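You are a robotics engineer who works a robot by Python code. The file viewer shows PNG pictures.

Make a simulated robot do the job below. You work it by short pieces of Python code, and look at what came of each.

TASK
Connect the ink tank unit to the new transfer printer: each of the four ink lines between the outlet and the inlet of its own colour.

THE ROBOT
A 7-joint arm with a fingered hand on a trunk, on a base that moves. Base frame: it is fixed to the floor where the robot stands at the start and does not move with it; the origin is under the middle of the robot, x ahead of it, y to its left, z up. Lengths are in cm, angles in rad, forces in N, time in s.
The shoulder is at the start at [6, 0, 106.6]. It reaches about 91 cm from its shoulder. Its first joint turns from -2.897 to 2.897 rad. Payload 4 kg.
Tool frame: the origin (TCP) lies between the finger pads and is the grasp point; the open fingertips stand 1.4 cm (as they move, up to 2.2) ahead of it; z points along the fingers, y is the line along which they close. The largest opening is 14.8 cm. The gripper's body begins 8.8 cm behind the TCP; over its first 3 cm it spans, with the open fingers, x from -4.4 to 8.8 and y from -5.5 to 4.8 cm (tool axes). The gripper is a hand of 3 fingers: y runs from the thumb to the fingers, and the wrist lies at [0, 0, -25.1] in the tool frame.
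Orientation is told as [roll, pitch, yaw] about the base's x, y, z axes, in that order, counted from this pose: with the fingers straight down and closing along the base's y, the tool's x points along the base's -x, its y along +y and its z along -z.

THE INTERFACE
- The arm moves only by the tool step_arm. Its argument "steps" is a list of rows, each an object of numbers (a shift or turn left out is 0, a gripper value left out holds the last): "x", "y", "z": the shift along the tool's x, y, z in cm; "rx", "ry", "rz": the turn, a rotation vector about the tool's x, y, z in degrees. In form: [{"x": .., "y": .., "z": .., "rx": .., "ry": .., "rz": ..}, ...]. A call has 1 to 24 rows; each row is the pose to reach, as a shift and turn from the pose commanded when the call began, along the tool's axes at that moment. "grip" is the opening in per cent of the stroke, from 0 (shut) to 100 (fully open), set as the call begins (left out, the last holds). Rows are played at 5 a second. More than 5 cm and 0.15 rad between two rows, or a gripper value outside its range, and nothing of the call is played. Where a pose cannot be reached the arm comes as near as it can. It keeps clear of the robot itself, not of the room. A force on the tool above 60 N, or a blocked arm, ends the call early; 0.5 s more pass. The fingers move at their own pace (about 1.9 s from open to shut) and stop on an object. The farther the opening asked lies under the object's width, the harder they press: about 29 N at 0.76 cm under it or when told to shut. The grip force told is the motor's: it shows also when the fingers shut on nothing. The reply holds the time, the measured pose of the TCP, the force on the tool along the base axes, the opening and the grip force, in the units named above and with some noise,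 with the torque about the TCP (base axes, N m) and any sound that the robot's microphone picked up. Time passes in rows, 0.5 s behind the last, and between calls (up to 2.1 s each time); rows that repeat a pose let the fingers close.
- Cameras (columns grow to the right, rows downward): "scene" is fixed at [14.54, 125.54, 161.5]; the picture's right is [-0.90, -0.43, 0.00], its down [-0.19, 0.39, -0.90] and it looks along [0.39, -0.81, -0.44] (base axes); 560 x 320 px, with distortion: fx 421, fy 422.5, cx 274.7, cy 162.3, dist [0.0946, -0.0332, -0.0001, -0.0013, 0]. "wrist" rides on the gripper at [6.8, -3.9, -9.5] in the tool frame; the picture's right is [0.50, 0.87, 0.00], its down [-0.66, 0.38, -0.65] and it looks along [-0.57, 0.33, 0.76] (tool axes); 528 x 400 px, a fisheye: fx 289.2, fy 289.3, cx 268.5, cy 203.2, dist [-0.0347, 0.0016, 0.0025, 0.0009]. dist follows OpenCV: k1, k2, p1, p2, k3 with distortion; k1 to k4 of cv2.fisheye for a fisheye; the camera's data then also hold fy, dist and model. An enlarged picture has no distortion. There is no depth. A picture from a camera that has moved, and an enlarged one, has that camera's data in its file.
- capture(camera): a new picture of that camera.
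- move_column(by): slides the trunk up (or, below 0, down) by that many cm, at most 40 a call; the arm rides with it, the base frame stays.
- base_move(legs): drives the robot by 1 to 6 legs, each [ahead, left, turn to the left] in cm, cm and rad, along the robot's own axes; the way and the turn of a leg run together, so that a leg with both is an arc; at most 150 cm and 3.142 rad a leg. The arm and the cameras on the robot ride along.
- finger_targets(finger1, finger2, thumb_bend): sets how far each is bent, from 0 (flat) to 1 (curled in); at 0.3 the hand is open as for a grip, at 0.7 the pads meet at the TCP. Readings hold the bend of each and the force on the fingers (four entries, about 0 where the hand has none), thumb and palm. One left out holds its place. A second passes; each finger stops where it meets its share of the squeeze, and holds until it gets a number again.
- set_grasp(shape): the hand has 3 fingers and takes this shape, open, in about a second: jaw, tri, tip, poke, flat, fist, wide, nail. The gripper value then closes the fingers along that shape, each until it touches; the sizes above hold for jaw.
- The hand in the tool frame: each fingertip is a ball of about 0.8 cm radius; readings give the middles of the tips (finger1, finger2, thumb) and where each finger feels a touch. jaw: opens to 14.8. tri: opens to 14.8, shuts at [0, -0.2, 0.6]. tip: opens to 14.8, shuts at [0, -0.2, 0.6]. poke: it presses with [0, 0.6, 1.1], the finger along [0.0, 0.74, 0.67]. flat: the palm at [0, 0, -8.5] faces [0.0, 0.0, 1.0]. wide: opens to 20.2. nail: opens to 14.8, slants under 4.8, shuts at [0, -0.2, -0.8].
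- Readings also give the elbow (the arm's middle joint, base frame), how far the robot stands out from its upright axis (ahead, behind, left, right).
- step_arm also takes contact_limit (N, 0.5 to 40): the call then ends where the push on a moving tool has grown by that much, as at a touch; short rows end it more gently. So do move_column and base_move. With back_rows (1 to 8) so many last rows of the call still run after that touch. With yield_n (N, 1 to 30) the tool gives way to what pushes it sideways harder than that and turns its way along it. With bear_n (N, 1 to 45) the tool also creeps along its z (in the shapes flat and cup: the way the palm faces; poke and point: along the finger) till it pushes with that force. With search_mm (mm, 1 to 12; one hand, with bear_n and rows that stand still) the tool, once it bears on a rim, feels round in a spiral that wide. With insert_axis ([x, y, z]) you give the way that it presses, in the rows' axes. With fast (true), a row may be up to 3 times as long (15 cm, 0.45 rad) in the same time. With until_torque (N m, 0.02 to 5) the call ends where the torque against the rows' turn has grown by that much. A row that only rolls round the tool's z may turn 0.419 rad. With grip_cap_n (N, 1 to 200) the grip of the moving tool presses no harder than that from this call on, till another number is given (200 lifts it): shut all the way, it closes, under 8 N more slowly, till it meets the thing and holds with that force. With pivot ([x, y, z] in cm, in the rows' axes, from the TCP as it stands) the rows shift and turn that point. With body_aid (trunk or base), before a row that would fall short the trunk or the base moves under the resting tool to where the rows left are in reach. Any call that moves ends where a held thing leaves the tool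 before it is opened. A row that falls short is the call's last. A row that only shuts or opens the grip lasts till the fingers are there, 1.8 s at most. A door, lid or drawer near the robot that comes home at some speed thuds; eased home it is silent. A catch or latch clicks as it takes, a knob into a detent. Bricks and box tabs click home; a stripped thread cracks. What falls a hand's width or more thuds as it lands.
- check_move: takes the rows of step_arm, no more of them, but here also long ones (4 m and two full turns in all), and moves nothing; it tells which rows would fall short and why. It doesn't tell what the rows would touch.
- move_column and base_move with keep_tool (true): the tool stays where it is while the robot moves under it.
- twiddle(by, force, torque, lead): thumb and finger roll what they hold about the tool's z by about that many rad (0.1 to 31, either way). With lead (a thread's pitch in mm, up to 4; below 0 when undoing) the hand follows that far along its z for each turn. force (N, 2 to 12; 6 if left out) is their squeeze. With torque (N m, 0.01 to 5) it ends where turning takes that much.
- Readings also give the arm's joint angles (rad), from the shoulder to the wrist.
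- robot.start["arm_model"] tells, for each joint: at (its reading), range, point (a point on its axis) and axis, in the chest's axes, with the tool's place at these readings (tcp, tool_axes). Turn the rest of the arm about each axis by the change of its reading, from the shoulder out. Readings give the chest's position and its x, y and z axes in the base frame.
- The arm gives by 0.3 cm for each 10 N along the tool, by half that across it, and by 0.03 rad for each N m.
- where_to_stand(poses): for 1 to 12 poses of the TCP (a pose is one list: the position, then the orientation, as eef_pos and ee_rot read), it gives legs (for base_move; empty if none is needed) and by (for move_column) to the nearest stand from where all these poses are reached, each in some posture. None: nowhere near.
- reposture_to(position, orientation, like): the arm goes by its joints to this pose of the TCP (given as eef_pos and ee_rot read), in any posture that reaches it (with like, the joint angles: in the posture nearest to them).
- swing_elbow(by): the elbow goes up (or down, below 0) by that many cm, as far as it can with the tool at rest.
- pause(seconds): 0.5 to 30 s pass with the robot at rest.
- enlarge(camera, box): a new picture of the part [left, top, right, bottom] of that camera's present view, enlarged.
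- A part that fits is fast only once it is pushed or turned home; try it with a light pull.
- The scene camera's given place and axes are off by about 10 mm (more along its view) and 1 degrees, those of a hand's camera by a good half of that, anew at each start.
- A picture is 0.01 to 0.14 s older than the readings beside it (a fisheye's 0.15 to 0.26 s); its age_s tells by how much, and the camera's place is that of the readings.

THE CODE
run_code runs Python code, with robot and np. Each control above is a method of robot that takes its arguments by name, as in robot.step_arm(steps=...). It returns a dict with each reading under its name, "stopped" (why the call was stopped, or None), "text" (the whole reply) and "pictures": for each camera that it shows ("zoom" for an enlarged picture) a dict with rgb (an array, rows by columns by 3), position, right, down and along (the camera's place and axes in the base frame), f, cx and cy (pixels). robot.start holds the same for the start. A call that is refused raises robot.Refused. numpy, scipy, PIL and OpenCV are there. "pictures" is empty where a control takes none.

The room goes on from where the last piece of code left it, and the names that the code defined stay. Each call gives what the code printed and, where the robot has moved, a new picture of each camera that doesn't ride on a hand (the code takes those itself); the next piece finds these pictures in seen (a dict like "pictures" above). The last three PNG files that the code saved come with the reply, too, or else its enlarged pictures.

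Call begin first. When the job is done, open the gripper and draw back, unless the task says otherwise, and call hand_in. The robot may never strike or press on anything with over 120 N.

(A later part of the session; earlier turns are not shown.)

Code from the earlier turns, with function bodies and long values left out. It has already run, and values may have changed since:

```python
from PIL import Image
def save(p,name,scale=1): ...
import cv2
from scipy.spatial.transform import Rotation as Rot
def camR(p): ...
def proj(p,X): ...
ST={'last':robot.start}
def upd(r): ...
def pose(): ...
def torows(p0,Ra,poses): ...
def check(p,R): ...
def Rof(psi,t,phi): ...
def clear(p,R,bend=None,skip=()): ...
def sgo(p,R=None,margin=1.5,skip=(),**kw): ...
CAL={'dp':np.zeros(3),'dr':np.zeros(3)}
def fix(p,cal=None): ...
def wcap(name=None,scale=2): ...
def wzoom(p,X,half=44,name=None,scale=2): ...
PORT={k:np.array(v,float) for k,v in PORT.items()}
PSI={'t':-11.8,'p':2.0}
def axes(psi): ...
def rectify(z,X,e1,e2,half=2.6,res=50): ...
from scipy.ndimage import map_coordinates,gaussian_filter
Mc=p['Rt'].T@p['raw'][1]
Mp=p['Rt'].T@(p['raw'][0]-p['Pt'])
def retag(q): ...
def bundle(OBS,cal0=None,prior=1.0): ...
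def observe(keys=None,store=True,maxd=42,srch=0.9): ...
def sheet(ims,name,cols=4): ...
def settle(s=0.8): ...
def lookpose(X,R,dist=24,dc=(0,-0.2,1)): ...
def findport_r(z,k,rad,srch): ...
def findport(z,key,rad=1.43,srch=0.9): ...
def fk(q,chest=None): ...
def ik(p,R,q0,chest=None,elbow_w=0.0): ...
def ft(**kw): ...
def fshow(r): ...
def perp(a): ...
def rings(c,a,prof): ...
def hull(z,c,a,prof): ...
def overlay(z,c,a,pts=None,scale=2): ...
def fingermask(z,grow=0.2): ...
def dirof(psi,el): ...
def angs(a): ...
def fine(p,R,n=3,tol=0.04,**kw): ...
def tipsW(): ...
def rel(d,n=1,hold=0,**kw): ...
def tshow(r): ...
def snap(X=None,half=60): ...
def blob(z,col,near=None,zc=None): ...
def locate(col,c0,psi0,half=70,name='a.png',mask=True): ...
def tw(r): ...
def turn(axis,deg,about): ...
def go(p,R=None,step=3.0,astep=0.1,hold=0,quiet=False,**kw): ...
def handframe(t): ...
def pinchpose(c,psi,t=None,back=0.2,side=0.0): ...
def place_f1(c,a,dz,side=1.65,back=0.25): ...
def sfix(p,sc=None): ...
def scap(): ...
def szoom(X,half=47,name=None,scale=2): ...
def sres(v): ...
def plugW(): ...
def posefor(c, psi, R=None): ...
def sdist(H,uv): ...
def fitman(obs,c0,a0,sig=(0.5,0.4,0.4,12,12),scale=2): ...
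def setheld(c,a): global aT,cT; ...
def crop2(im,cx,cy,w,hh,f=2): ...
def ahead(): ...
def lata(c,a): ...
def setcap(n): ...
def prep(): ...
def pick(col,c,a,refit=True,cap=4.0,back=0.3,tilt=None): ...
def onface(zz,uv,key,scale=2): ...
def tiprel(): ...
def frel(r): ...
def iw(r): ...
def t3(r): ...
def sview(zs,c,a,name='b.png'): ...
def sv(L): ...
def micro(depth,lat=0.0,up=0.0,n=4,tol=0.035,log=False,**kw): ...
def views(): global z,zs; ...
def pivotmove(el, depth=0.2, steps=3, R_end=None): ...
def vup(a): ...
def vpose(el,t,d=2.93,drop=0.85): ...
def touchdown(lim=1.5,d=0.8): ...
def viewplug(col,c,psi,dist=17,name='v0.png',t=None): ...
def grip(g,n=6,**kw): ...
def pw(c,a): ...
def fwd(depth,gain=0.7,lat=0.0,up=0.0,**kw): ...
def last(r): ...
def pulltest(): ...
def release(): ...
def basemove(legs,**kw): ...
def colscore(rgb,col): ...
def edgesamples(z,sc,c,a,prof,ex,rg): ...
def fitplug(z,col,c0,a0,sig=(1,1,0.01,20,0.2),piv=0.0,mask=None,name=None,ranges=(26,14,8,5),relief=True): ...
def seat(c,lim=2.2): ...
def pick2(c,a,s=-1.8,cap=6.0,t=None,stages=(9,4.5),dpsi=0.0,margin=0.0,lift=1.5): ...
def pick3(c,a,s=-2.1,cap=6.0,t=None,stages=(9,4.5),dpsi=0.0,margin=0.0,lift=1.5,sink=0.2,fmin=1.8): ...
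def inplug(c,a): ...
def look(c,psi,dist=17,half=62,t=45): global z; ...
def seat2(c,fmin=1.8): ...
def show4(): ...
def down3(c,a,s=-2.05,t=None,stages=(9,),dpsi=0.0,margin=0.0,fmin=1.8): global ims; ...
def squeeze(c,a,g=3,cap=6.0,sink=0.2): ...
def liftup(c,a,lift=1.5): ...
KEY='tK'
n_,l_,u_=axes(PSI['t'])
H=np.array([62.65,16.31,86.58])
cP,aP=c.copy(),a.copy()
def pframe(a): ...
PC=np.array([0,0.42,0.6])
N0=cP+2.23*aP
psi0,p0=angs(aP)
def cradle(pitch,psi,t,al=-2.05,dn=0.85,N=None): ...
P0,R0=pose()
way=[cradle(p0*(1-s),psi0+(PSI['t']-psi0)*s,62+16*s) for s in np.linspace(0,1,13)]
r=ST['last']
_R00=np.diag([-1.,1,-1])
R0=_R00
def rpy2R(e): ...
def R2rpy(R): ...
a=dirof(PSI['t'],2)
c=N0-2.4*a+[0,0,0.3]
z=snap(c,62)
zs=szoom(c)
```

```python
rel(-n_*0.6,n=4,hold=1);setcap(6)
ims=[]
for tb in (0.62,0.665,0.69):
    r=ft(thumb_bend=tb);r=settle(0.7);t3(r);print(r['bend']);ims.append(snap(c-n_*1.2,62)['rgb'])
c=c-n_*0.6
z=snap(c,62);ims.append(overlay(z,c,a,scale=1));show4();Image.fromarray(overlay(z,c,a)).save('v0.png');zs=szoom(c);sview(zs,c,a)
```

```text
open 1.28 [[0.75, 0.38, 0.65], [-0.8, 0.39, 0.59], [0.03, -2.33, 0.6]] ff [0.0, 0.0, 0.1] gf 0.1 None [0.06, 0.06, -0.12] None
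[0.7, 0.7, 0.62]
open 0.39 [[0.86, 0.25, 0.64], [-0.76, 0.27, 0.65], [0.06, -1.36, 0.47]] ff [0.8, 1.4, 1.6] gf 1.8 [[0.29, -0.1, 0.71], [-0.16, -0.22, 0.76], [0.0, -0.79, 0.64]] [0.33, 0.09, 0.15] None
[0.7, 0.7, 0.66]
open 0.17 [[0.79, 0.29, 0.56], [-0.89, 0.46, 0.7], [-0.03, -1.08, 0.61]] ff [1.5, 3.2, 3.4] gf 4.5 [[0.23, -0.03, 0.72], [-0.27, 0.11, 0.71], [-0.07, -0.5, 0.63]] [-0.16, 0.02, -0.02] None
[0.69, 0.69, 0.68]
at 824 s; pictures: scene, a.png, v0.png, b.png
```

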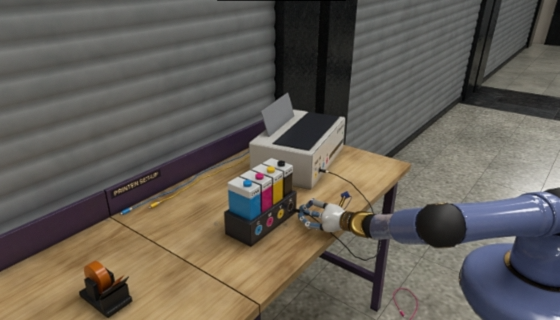

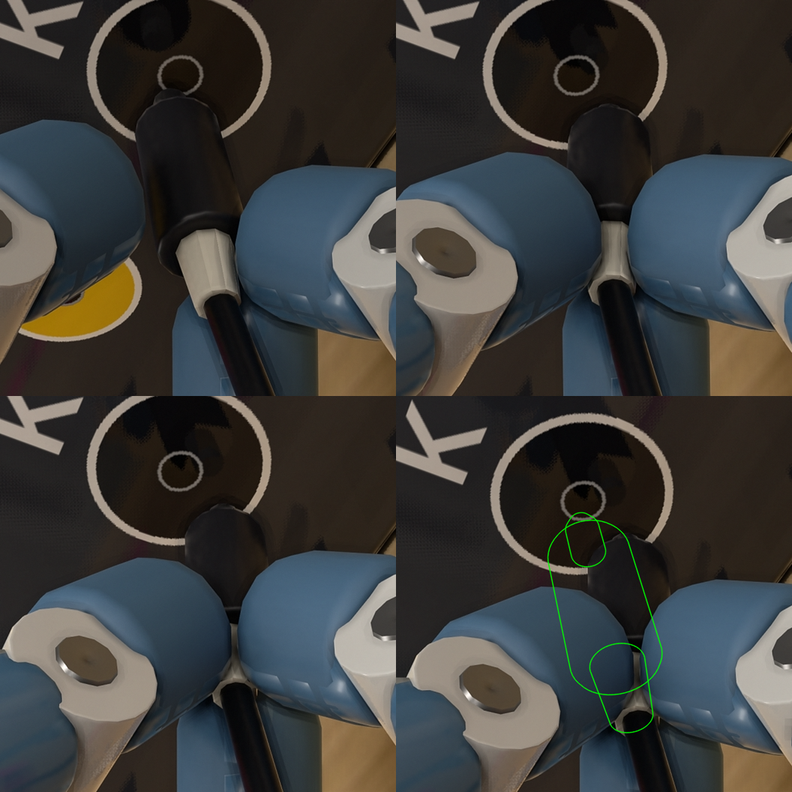

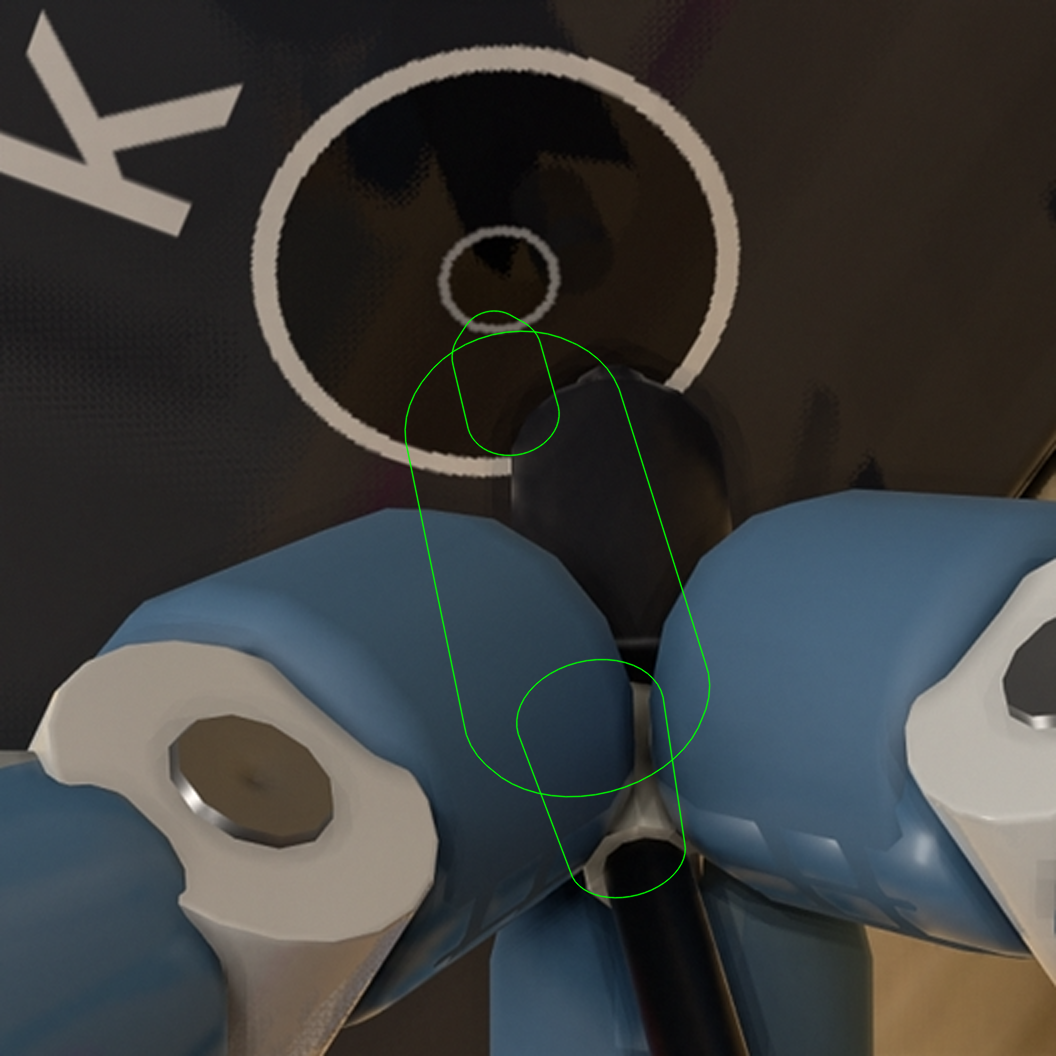

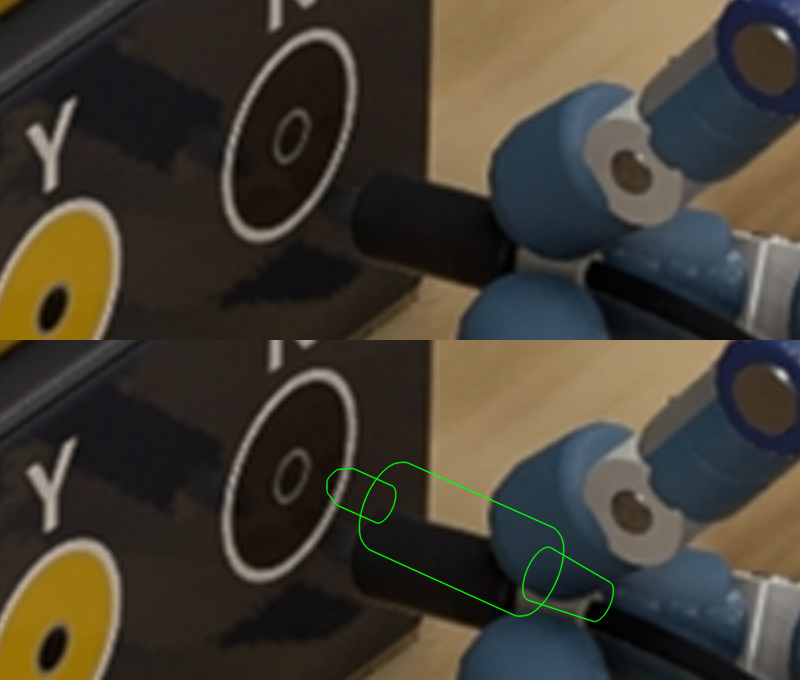

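```python
r=grip(0,8,grip_cap_n=10);t3(settle(0.5))
cT=np.array([0,-0.05,2.65]);aT=np.array([0,0,1.])
R=Rof(PSI['t'],82,-90);Pn=H-n_*1.0-R@(cT+2.23*aT);print(clear(Pn,R))
r=go(Pn,R,step=0.3,astep=0.02,hold=3,quiet=True,contact_limit=3.0);t3(settle(0.6));views()
```

```text
open 0.3 [[0.68, 0.23, 0.62], [-0.74, 0.46, 0.61], [-0.03, -1.08, 0.61]] ff [6.0, 6.6, 6.1] gf 7.0 [[0.21, -0.02, 0.67], [-0.26, 0.11, 0.65], [-0.15, -0.48, 0.69]] [-0.08, 0.38, 0.04] None
(1.62, 'table', 0)
open 0.3 [[0.68, 0.23, 0.62], [-0.74, 0.46, 0.61], [-0.03, -1.08, 0.61]] ff [5.9, 6.6, 6.1] gf 7.2 [[0.22, 0.01, 0.65], [-0.32, 0.12, 0.76], [-0.08, -0.55, 0.68]] [0.2, -0.47, 0.08] None
at 829 s; pictures: scene, v0.png, b.png
```

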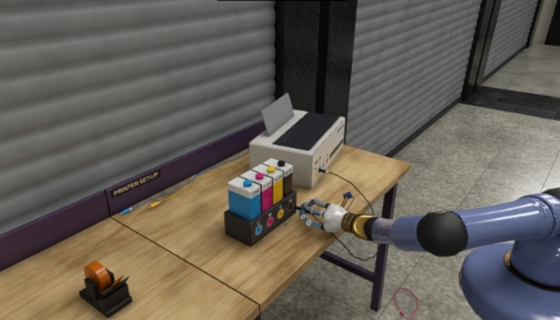

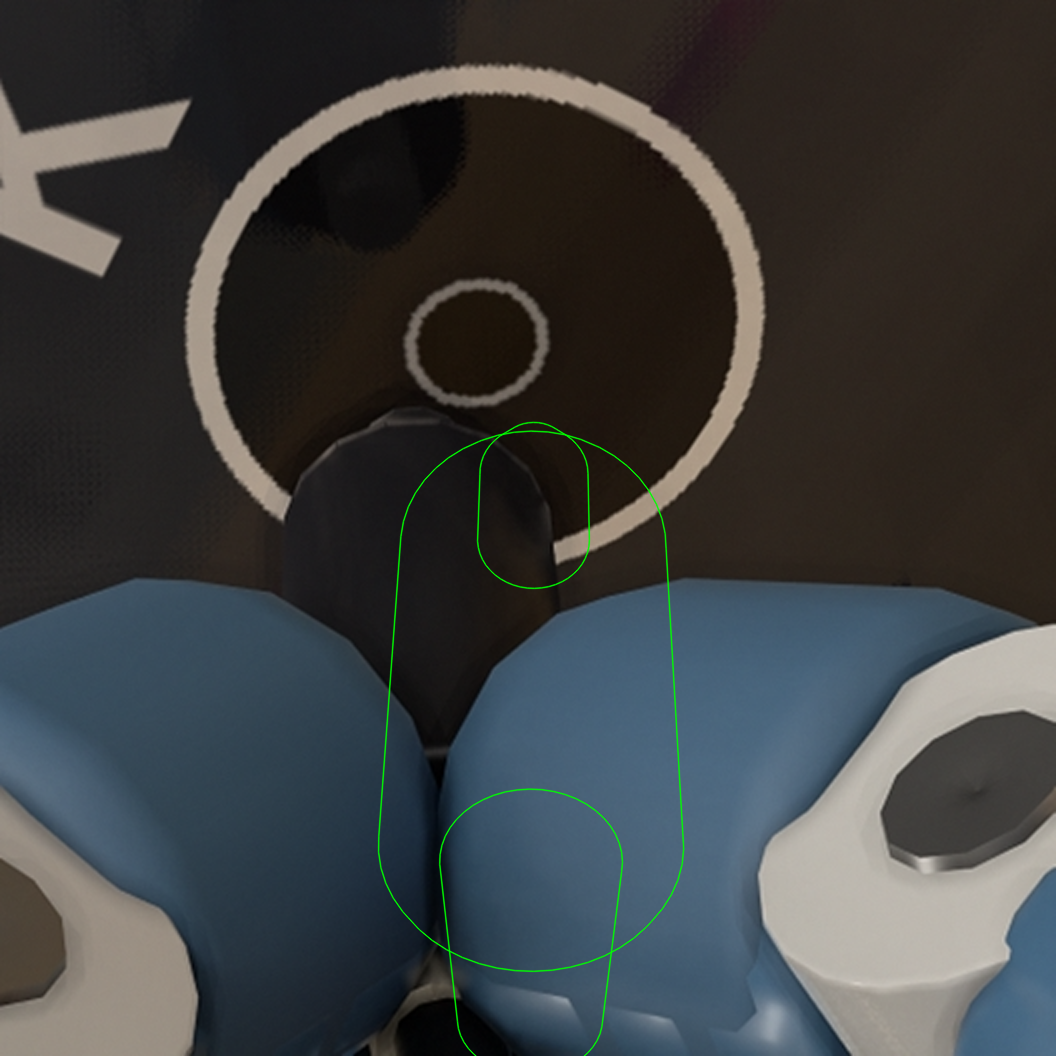

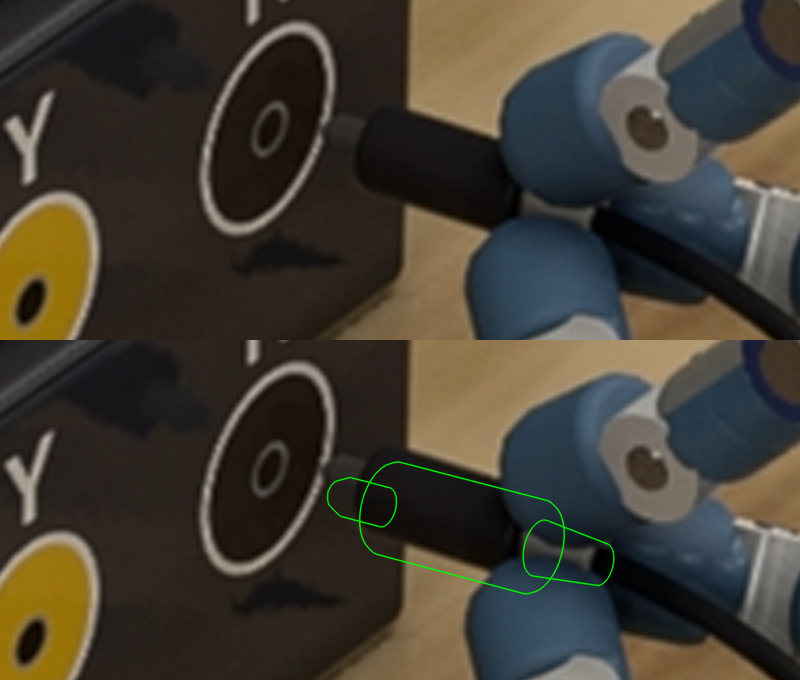

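```python
with np.printoptions(precision=4,suppress=True):
    print(z['Rt'].T@(z['raw'][0]-z['Pt']));print(z['Rt'].T@z['raw'][1]);print(z['f'],z['cx'],z['cy'],z.get('age_s'))
    print(proj(z,tipsW())*2)
    for i in range(3):
        r=settle(0.5);p=wcap();print(r['eef_pos'],r['ee_rot'],p['Rt'].T@(p['raw'][0]-p['Pt']),Rot.from_matrix((p['Rt'].T@p['raw'][1])@Mc.T).as_rotvec(), proj(p,tipsW()).ravel())
        zz=snap(plugW()[0]+plugW()[1]*1.2,50);print('   ',zz['Rt'].T@(zz['raw'][0]-zz['Pt']),(proj(zz,tipsW())*2).ravel(),zz['f'],zz['cx'],zz['cy'])
Image.fromarray(overlay(zz,*plugW())).save('v0.png');print(CAL)
```

```text
[ 6.7409 -4.0484 -9.456 ]
[[ 0.4976 -0.655  -0.5687]
 [ 0.8674  0.3777  0.3239]
 [ 0.0027 -0.6544  0.7561]]
1444.3 297.8 511.7 0.161
[[ 673.2458  881.1866]
 [ 550.4986 1132.2149]
 [ 297.9614  879.5559]]
[56.99, 17.4, 87.15] [-1.431, 0.002, 1.369] [ 6.7312 -4.0581 -9.4594] [0.0023 0.0004 0.0005] [276.5958 188.8516 264.2947 213.9772 239.1737 188.7375]
    [ 6.7312 -4.0581 -9.4594] [ 673.0528  880.3521  550.2271 1131.13    298.2829  878.7028] 1442.4 296.1 511.8
[56.99, 17.4, 87.15] [-1.431, 0.002, 1.369] [ 6.7311 -4.0482 -9.458 ] [0.0022 0.0005 0.0006] [276.3579 188.7722 264.0697 213.913  238.9236 188.6625]
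    [ 6.7311 -4.0482 -9.458 ] [ 673.477   880.9596  550.7807 1131.8892  298.5543  879.3406] 1442.4 297.5 512.5
[56.99, 17.4, 87.15] [-1.431, 0.002, 1.369] [ 6.7311 -4.0482 -9.458 ] [0.0023 0.0004 0.0006] [276.3827 188.7707 264.0931 213.9108 238.9483 188.6592]
    [ 6.7311 -4.0482 -9.458 ] [ 673.7242  880.9444  551.015  1131.8678  298.8038  879.3078] 1442.4 297.5 512.5
{'dp': array([-0.12,  0.41,  1.  ]), 'dr': array([-0.01,  0.01,  0.  ])}
at 831 s; pictures: scene, v0.png
```

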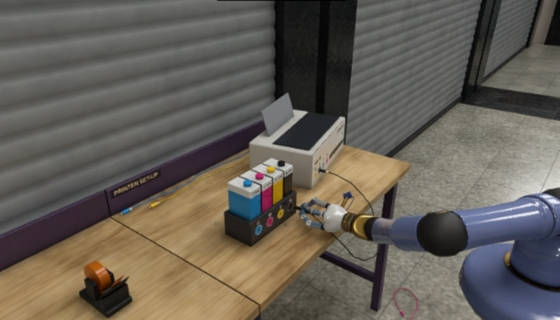

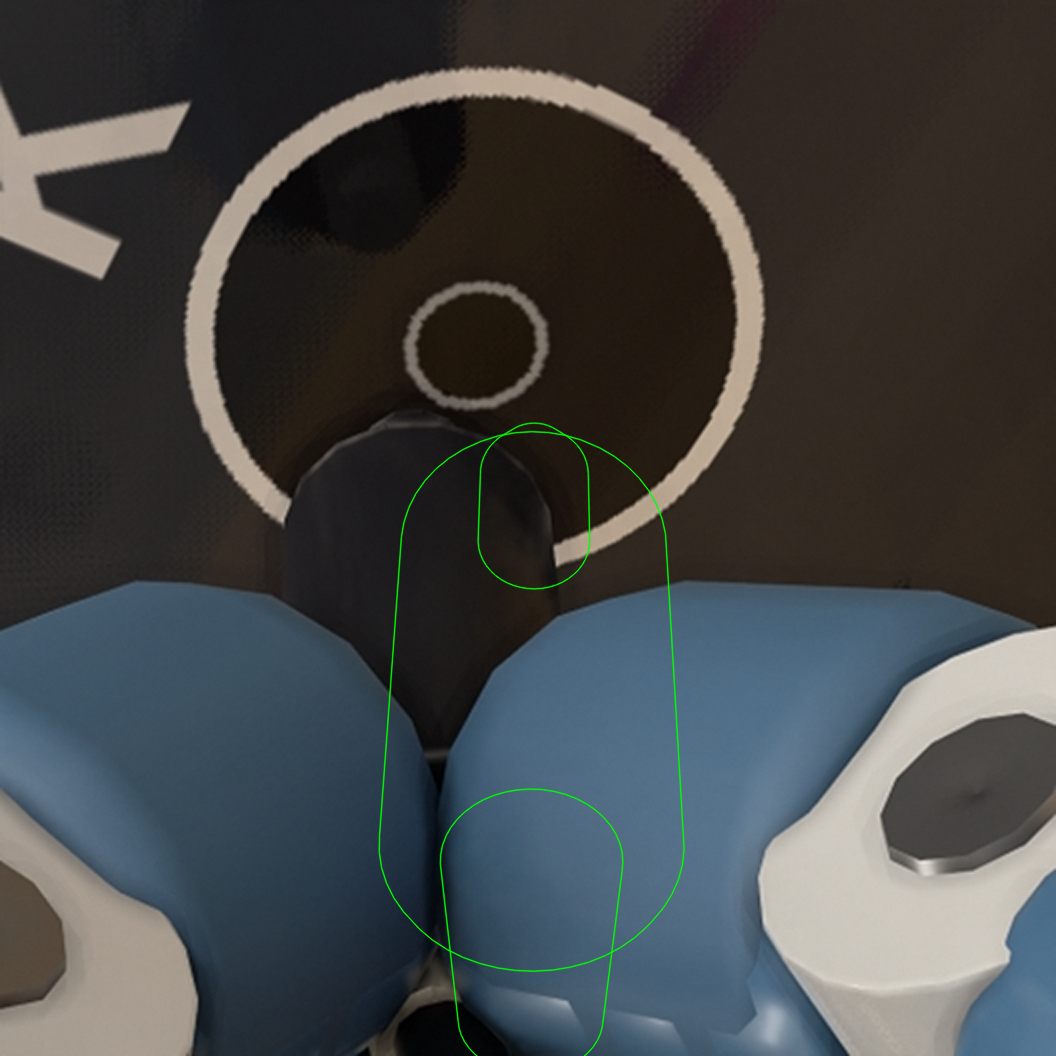

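```python
print(Mp,Mc)
def tag(p):
    p=dict(p);p['raw']=(np.array(p['position'],float),camR(p))
    R=Rot.from_matrix(p['raw'][1]@Mc.T).as_matrix();P=p['raw'][0]-R@Mp
    ST['last']=dict(ST['last']);ST['last']['eef_pos']=list(P);ST['last']['ee_rot']=list(R2rpy(R))
    p['Pt']=P;p['Rt']=R;return fix(p)
def sync(): wcap();return pose()
def fwd(depth,gain=0.7,lat=0.0,up=0.0,**kw):
    nn,l,u=axes(PSI[KEY[0]]);e=np.array([depth,lat,up])-tiprel()
    r=rel(max(e[0],0.05)*nn+gain*(e[1]*l+e[2]*u),n=max(2,int(abs(e[0])/0.1)),hold=3,**kw);sync();iw(r);return r
def fine(p,R,n=3,tol=0.04,**kw):
    for i in range(n):
        P,Q=sync()
        if np.linalg.norm(P-p)<tol and Rot.from_matrix(Q.T@R).magnitude()<0.005: break
        r=go(p,R,quiet=True,hold=2,**kw)
        if r['stopped']:break
    sync();return ST['last']
def settle(s=0.8):
    r=upd(robot.pause(seconds=s));sync();return r
print(pose()[0]);sync();print(pose()[0]);print(proj(zz,tipsW())*2)
c,a=fitman([(zz,'B',[(285,530),(283,580),(300,480),(345,440),(420,424),(480,437),(530,475),(552,530),(557,605)],1),(zz,'P',[(385,417),(415,407),(445,416)],1),
 (zs,'B',sv([(385,107),(440,122),(497,139),(372,191),(430,210),(485,226),(356,160),(366,122)]),1),(zs,'P',sv([(322,130),(340,114),(340,148)]),1.5)],*plugW(),sig=(0.5,0.5,0.5,10,10))
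setheld(c,a);inplug(c,a);Image.fromarray(overlay(zz,c,a)).resize((704,704)).save('v0.png');sview(zs,c,a)
print(onface(zz,(477,345),KEY),H)
```

```text
[ 6.82 -3.87 -9.47] [[ 0.5  -0.65 -0.57]
 [ 0.87  0.38  0.33]
 [ 0.   -0.66  0.76]]
[56.99 17.4  87.15]
[57.06 17.48 87.35]
[[ 616.91  873.11]
 [ 498.01 1124.37]
 [ 241.71  871.69]]
fit [59.6  17.08 87.29] [-12.86  -4.2 ] dx [-0.1  -0.12  0.25  1.25  3.68] rms 1.15 sd [0.04 0.02 0.01 0.61 0.65]
in hand [-0.12 -0.3   2.55] [ 0.02 -0.06  1.  ]
tips in plug frame: along [-1.94 -2.   -1.88] lat [-0.85  0.57 -0.13] up [-0.4  -0.63  0.91]
[62.65 16.29 86.72] [62.65 16.31 86.58]
at 831 s; pictures: v0.png, b.png
```

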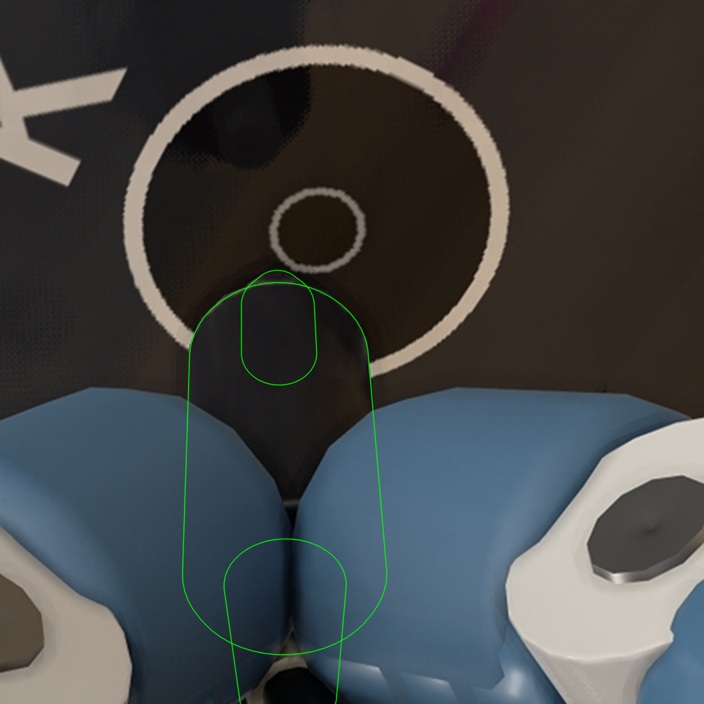

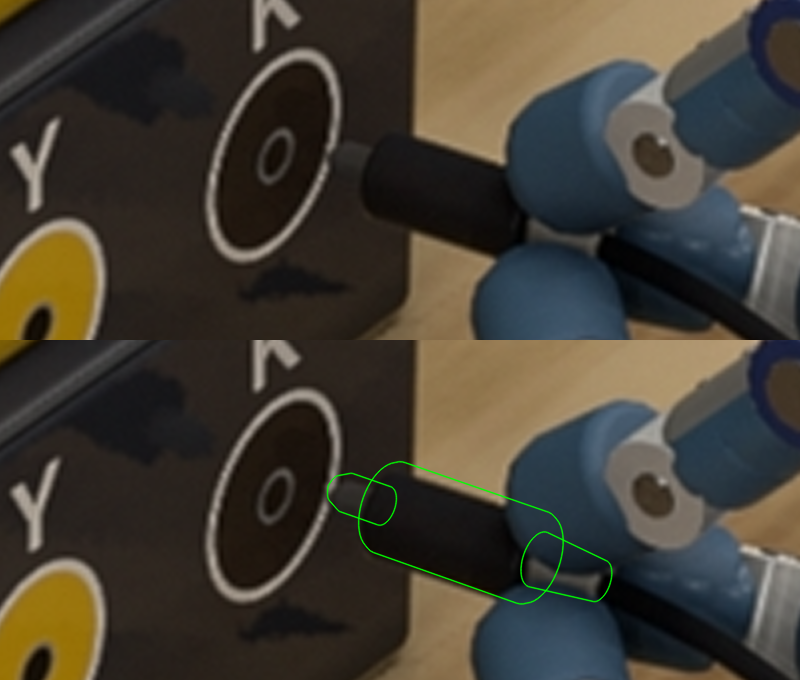

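```python
def ringc(zz,key,Hc=None,rad=0.36):
    # centre of the small grey ring, by a circle match in the rectified face
    Hc=PORT[key] if Hc is None else Hc;nn,l,u=axes(PSI[key[0]])
    g=np.arange(-2.0,2.0001,0.02);A,B=np.meshgrid(g,g);X=Hc+A[...,None]*l+B[...,None]*u
    uv=proj(zz,X.reshape(-1,3));im=np.asarray(zz['rgb']).astype(float)
    return np.stack([map_coordinates(im[...,k],[uv[:,1],uv[:,0]],order=1).reshape(A.shape) for k in range(3)],-1)[::-1,::-1]
H=np.array([62.65,16.30,86.68]);outs=[]
for k,d in enumerate([(-1.2,0,0),(-1.6,0,0),(-1.2,0,0),(-0.8,0,0)]):
    e=np.array(d)-tiprel();r=rel(e[0]*n_+e[1]*l_+e[2]*u_,n=4,hold=3);pr=np.array(r['eef_pos']);zz=snap(H,50);print(tiprel(),'read-cam',pr-pose()[0])
    im=ringc(zz,KEY,H).astype(np.uint8).copy();im=cv2.resize(im,None,fx=2,fy=2);cv2.line(im,(201,0),(201,401),(0,255,0),1);cv2.line(im,(0,201),(401,201),(0,255,0),1);outs.append(im)
sheet(outs,'a.png',2)
```

```text
[-1.17  0.01 -0.12] read-cam [ 0.03  0.03 -0.11]
[-1.69  0.06  0.04] read-cam [ 0.01 -0.07 -0.05]
[-1.27 -0.06  0.05] read-cam [ 0.15 -0.06 -0.1 ]
[-0.71  0.04 -0.04] read-cam [ 0.09 -0.11 -0.16]
at 837 s; pictures: scene, a.png
```

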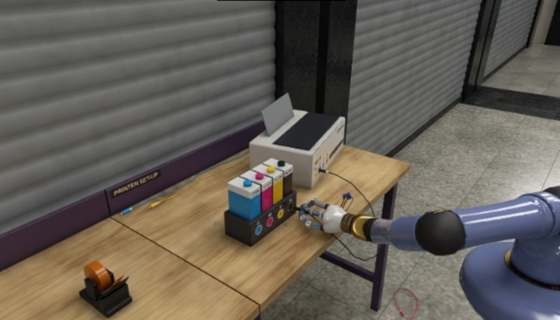

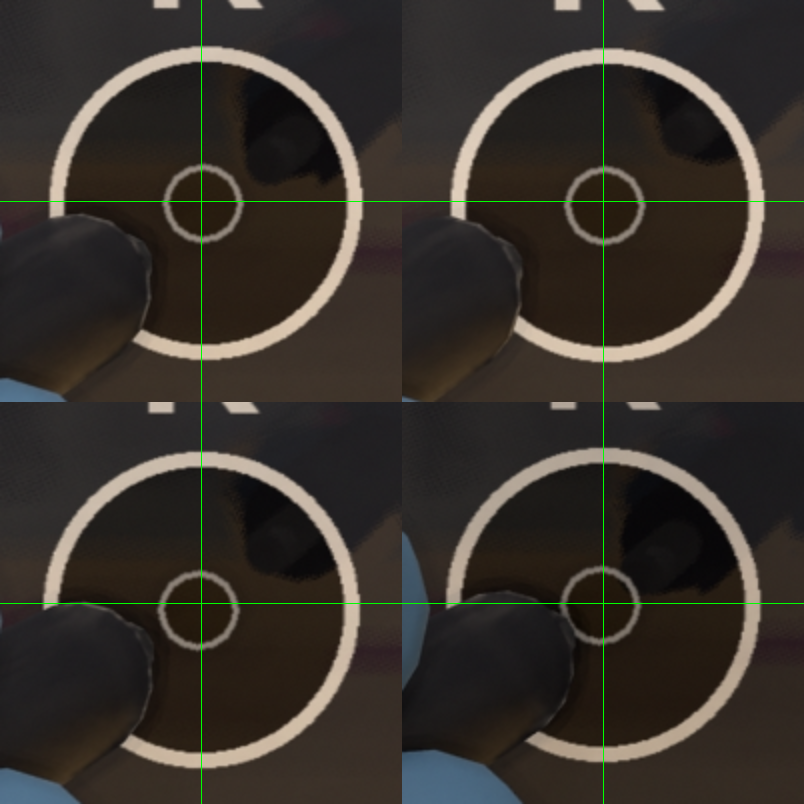

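```python
H=np.array([62.65,16.30,86.65])
for d in (-0.35,-0.05,0.2,0.4):
    r=fwd(d,gain=0.7 if d<0.1 else 0.4)
    if frel(r)[0]<-3.5 or 'snap' in r['text']:break
settle(0.5);views()
```

```text
tip [-0.36  0.07  0.04] F [-0.23  0.02 -0.37] ff [5.9, 6.5, 6.1] [[0.68, 0.23, 0.62], [-0.03, -1.08, 0.61]] None []
tip [-0.22 -0.16 -0.08] F [-0.18 -0.11 -0.55] ff [5.8, 6.5, 6.1] [[0.68, 0.23, 0.62], [-0.03, -1.08, 0.61]] None []
tip [ 0.26  0.01 -0.08] F [-2.81  0.12 -0.04] ff [8.4, 9.6, 8.5] [[0.68, 0.23, 0.62], [0.02, -0.96, 0.52]] None []
tip [0.42 0.04 0.02] F [-4.14  0.04 -0.51] ff [9.1, 9.9, 8.4] [[0.68, 0.23, 0.62], [0.02, -0.96, 0.52]] None []
at 842 s; pictures: scene, v0.png, b.png
```

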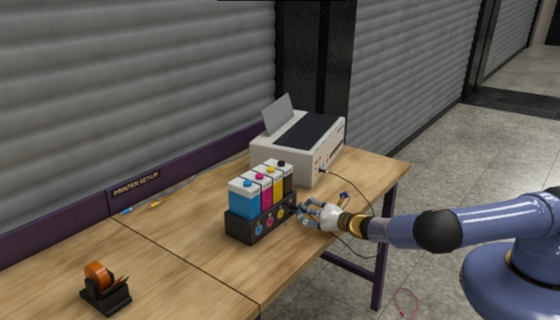

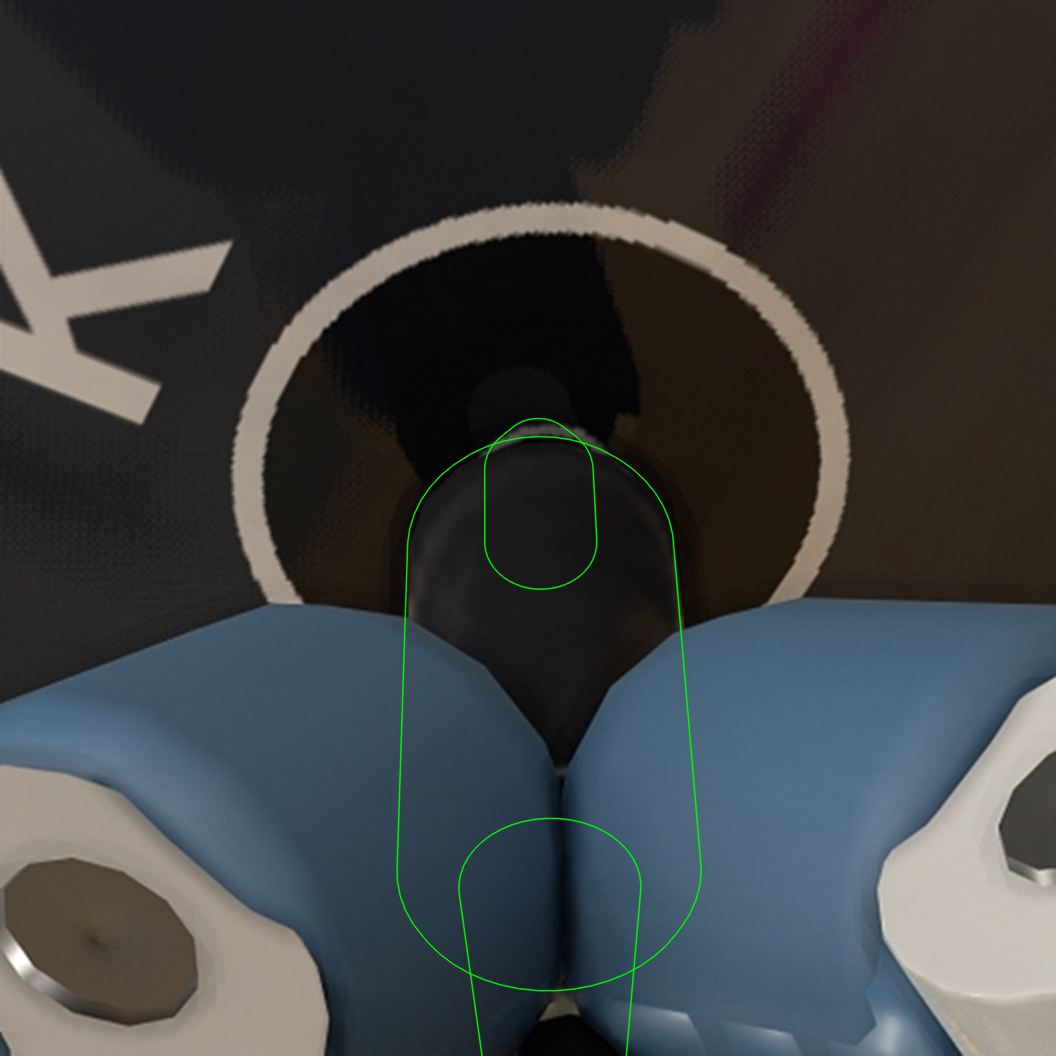

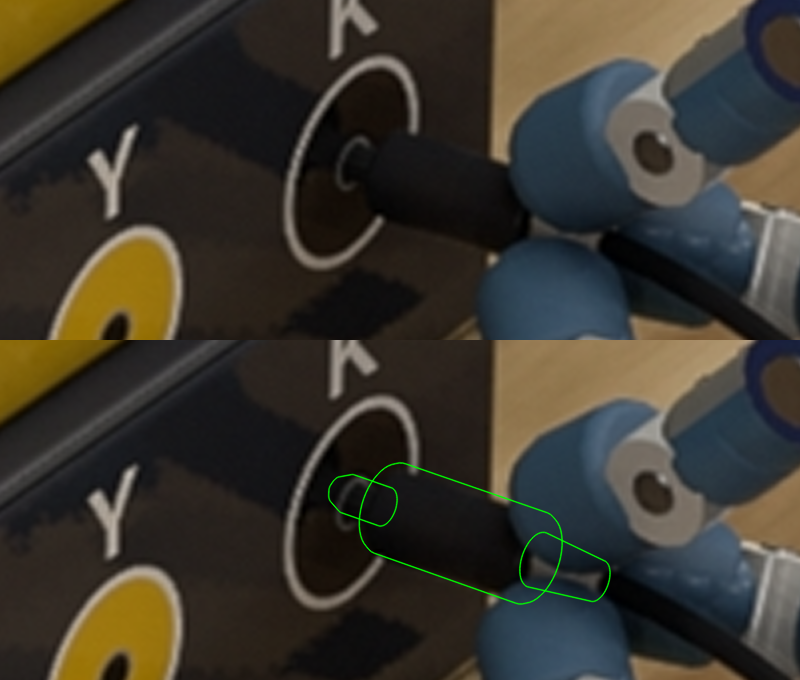

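```python
grip(0,3,grip_cap_n=12)
def push(ds=(0.6,0.75,0.9,1.05,1.2),up=-0.12,fmax=14):
    for d in ds:
        r=fwd(d,gain=0.4,up=up)
        if 'snap' in r['text'] or 'click' in r['text'] or frel(r)[0]<-fmax:break
push();settle(0.5);views()
```

```text
tip [ 0.44 -0.06 -0.  ] F [-5.22  0.63 -0.69] ff [10.1, 12.2, 9.5] [[0.7, 0.29, 0.57], [0.02, -0.96, 0.52]] None []
tip [ 0.61  0.04 -0.04] F [-8.26  0.31 -0.97] ff [10.8, 13.0, 9.8] [[0.56, 0.29, 0.52], [0.02, -0.96, 0.52]] None []
tip [ 0.93  0.   -0.11] F [-9.44  0.17 -1.26] ff [10.7, 13.3, 9.9] [[0.56, 0.29, 0.52], [0.02, -0.96, 0.52]] None []
tip [ 0.94  0.01 -0.07] F [-9.12  0.31 -0.96] ff [10.8, 13.7, 9.6] [[0.56, 0.29, 0.52], [0.02, -0.96, 0.52]] None []
tip [ 1.07 -0.11 -0.15] F [-13.65   1.58  -1.77] ff [11.4, 16.3, 9.9] [[0.56, 0.29, 0.52], [0.09, -0.87, 0.47]] None ['heard: snap']
at 849 s; pictures: scene, v0.png, b.png
```

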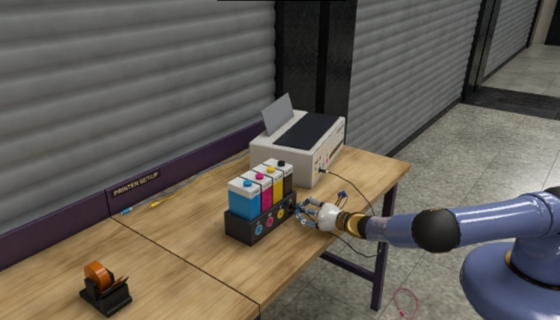

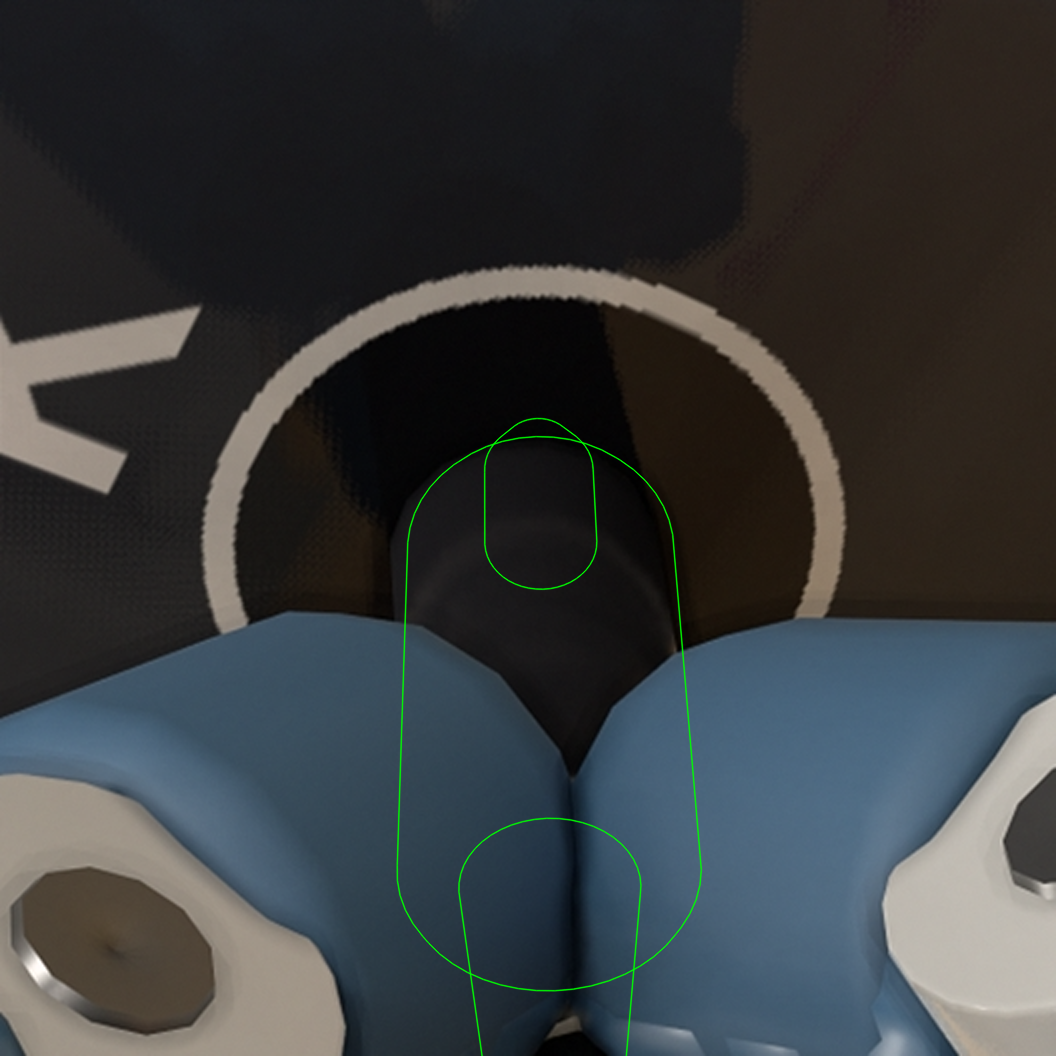

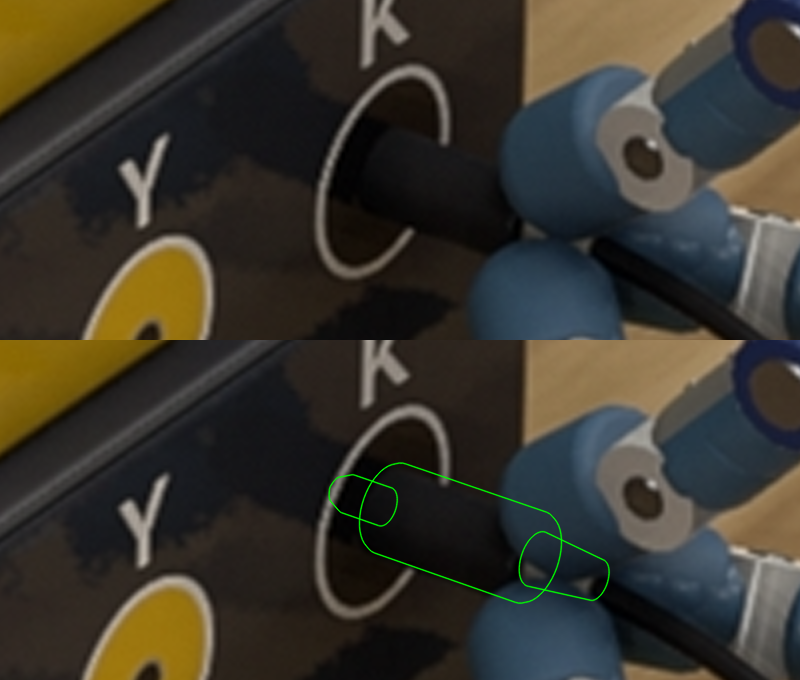

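```python
def pulltest():
    nn=axes(PSI[KEY[0]])[0]
    for i in range(10):
        f=frel(ST['last'])[0]
        if f>1.3:break
        r=rel(-nn*(0.15 if f<-3 else 0.08),n=2,hold=3);sync();print('  pull',tiprel(),frel(r))
        if tiprel()[0]<0.45:break
def release():
    nn=axes(PSI[KEY[0]])[0]
    grip(15,8,grip_cap_n=200);r=rel(-nn*0.3+[0,0,3.0],n=6,contact_limit=4.0);print(r['stopped']);r=rel(-nn*3+[0,0,3],n=4,hold=1);return r
pulltest();release();settle(0.5)
z=snap(H-n_*1.5,80);save(z,'v0.png',2);szoom(H-n_*1.5,47,'b.png')
```

```text
pull [ 1.06 -0.11 -0.14] [-11.21   1.91  -1.76]
  pull [ 1.05 -0.11 -0.15] [-7.58  1.33 -1.89]
  pull [ 1.05 -0.11 -0.14] [-4.19  1.63 -1.73]
  pull [ 1.09  0.01 -0.09] [-1.31  0.68 -1.6 ]
  pull [ 1.08 -0.25 -0.17] [ 0.44  0.8  -0.66]
  pull [ 1.07 -0.24 -0.12] [ 1.6   0.4  -1.87]
None
at 862 s; pictures: scene, v0.png, b.png
```

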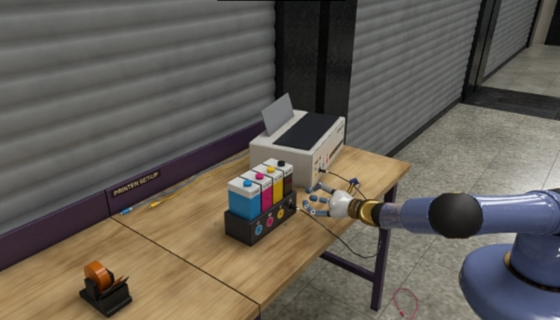

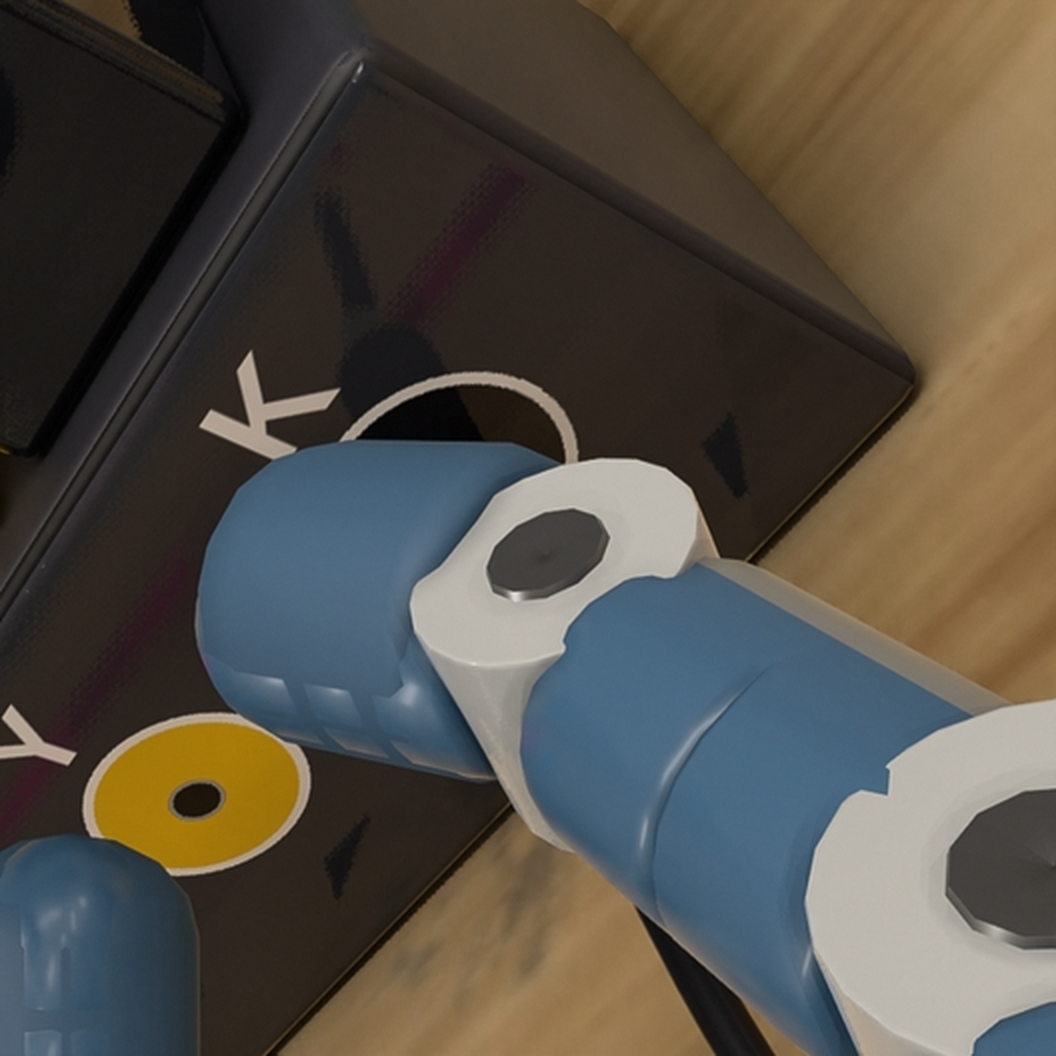

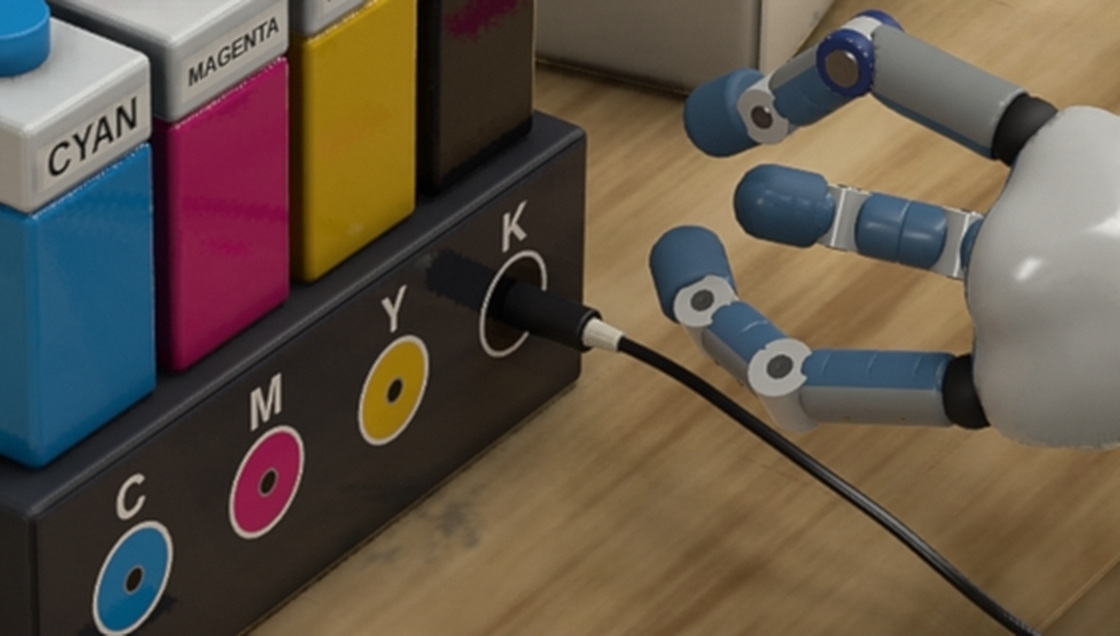

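```python
P,R=pose();sgo(P-n_*6+[0,0,12],R,quiet=True)
r=basemove([[-18,-10,0]])
def camlook(pos,target,upv=(0,0,1.)):
    pos=np.array(pos,float);al=np.array(target,float)-pos;al/=np.linalg.norm(al);rt=np.cross(al,upv);rt/=np.linalg.norm(rt);dn=np.cross(al,rt)
    R=np.array([rt,dn,al]).T@Mc.T;R=Rot.from_matrix(R).as_matrix();return pos-R@Mp,R
Rr=Rof(-25,35,-90);Pl=lookpose(np.array([27,-22,0.]),Rr,105,dc=(0.0,-0.35,1));print(Pl,check(Pl,Rr))
```

```text
base [-31.32, 8.77, -0.003] [-31.0, 9.01, 106.66] None [31.78, 9.13, 104.64]
[-19.   -30.3   82.05] would fall short: row 1 (row 1: joint 4 at its end (1 is at the shoulder); short by 58.1 cm and 0.716 rad; another posture of the arm reaches the last pose; with body_aid the robot looks for a place from which the rows are in reach)
fingertips at the last pose, as now bent (base frame): [[-20.2, -31.8, 80.9], [-18.8, -28.7, 81.0], [-17.3, -31.2, 82.7]]
at 865 s; pictures: scene
```

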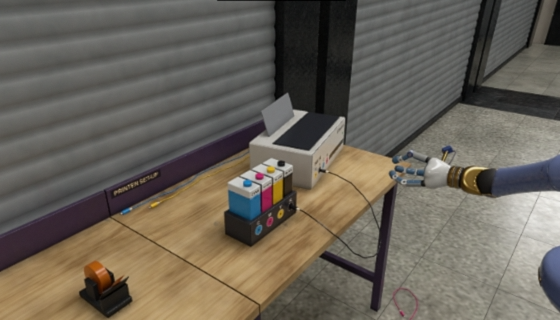

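```python
def campix(P,R,X):
    cp=P+R@Mp;M=R@Mc;d=(np.atleast_2d(X)-cp)@M;r=np.hypot(d[:,0],d[:,1]);th=np.arctan2(r,d[:,2]);return np.c_[268.5+289*th*d[:,0]/r,203+289*th*d[:,1]/r]
XF=np.array([[25,-7.5,0.6],[27.5,-43,0.6],[36,-30,0],[30,-55,0]])
for P_,R_ in [([10,-30,62],Rof(-35,25,-90)),([12,-25,62],Rof(-45,30,-90)),([10,-20,62],Rof(-50,35,-90)),([10,-25,62],Rof(-30,35,-90))]:
    print(campix(np.array(P_,float),R_,XF).round().tolist())
grip(60,8)
r=sgo([15,-10,100],Rof(-25,50,-90),quiet=True);print(r['short'],r['joint angles'])
r=upd(robot.move_column(by=-35));print(r['stopped'],r['eef_pos'],r['chest position'])
```

```text
[[303.0, 170.0], [292.0, 37.0], [263.0, 87.0], [281.0, -6.0]]
[[338.0, 175.0], [308.0, 41.0], [287.0, 95.0], [291.0, 1.0]]
[[349.0, 175.0], [311.0, 44.0], [294.0, 99.0], [292.0, 8.0]]
[[330.0, 173.0], [337.0, 37.0], [302.0, 83.0], [331.0, -6.0]]
False [-1.122, 0.243, -1.651, 2.529, -0.735, -0.356, -2.316]
None [15.25, -9.89, 65.14] [-31.0, 8.82, 71.6]
at 874 s; pictures: scene
```

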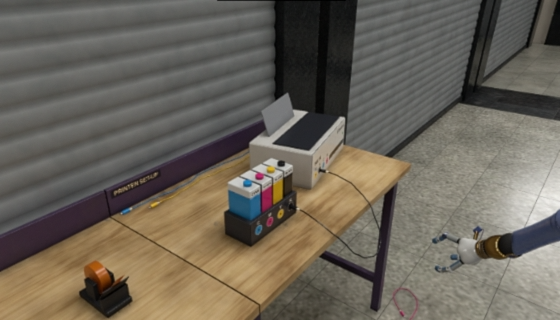

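```python
r=go([14,-32,58],Rof(-35,22,-90),quiet=True);print(r['short'],r['joint angles']);settle(0.6);p=wcap('w.png')
zA=wzoom(p,[25,-7.5,0.6],40,'v0.png');zB=wzoom(p,[27.5,-43,0.6],40,'v1.png')
```

```text
False [0.141, 0.773, -1.014, 1.737, -2.025, -0.836, -1.026]
at 877 s; pictures: scene, w.png, v0.png, v1.png
```

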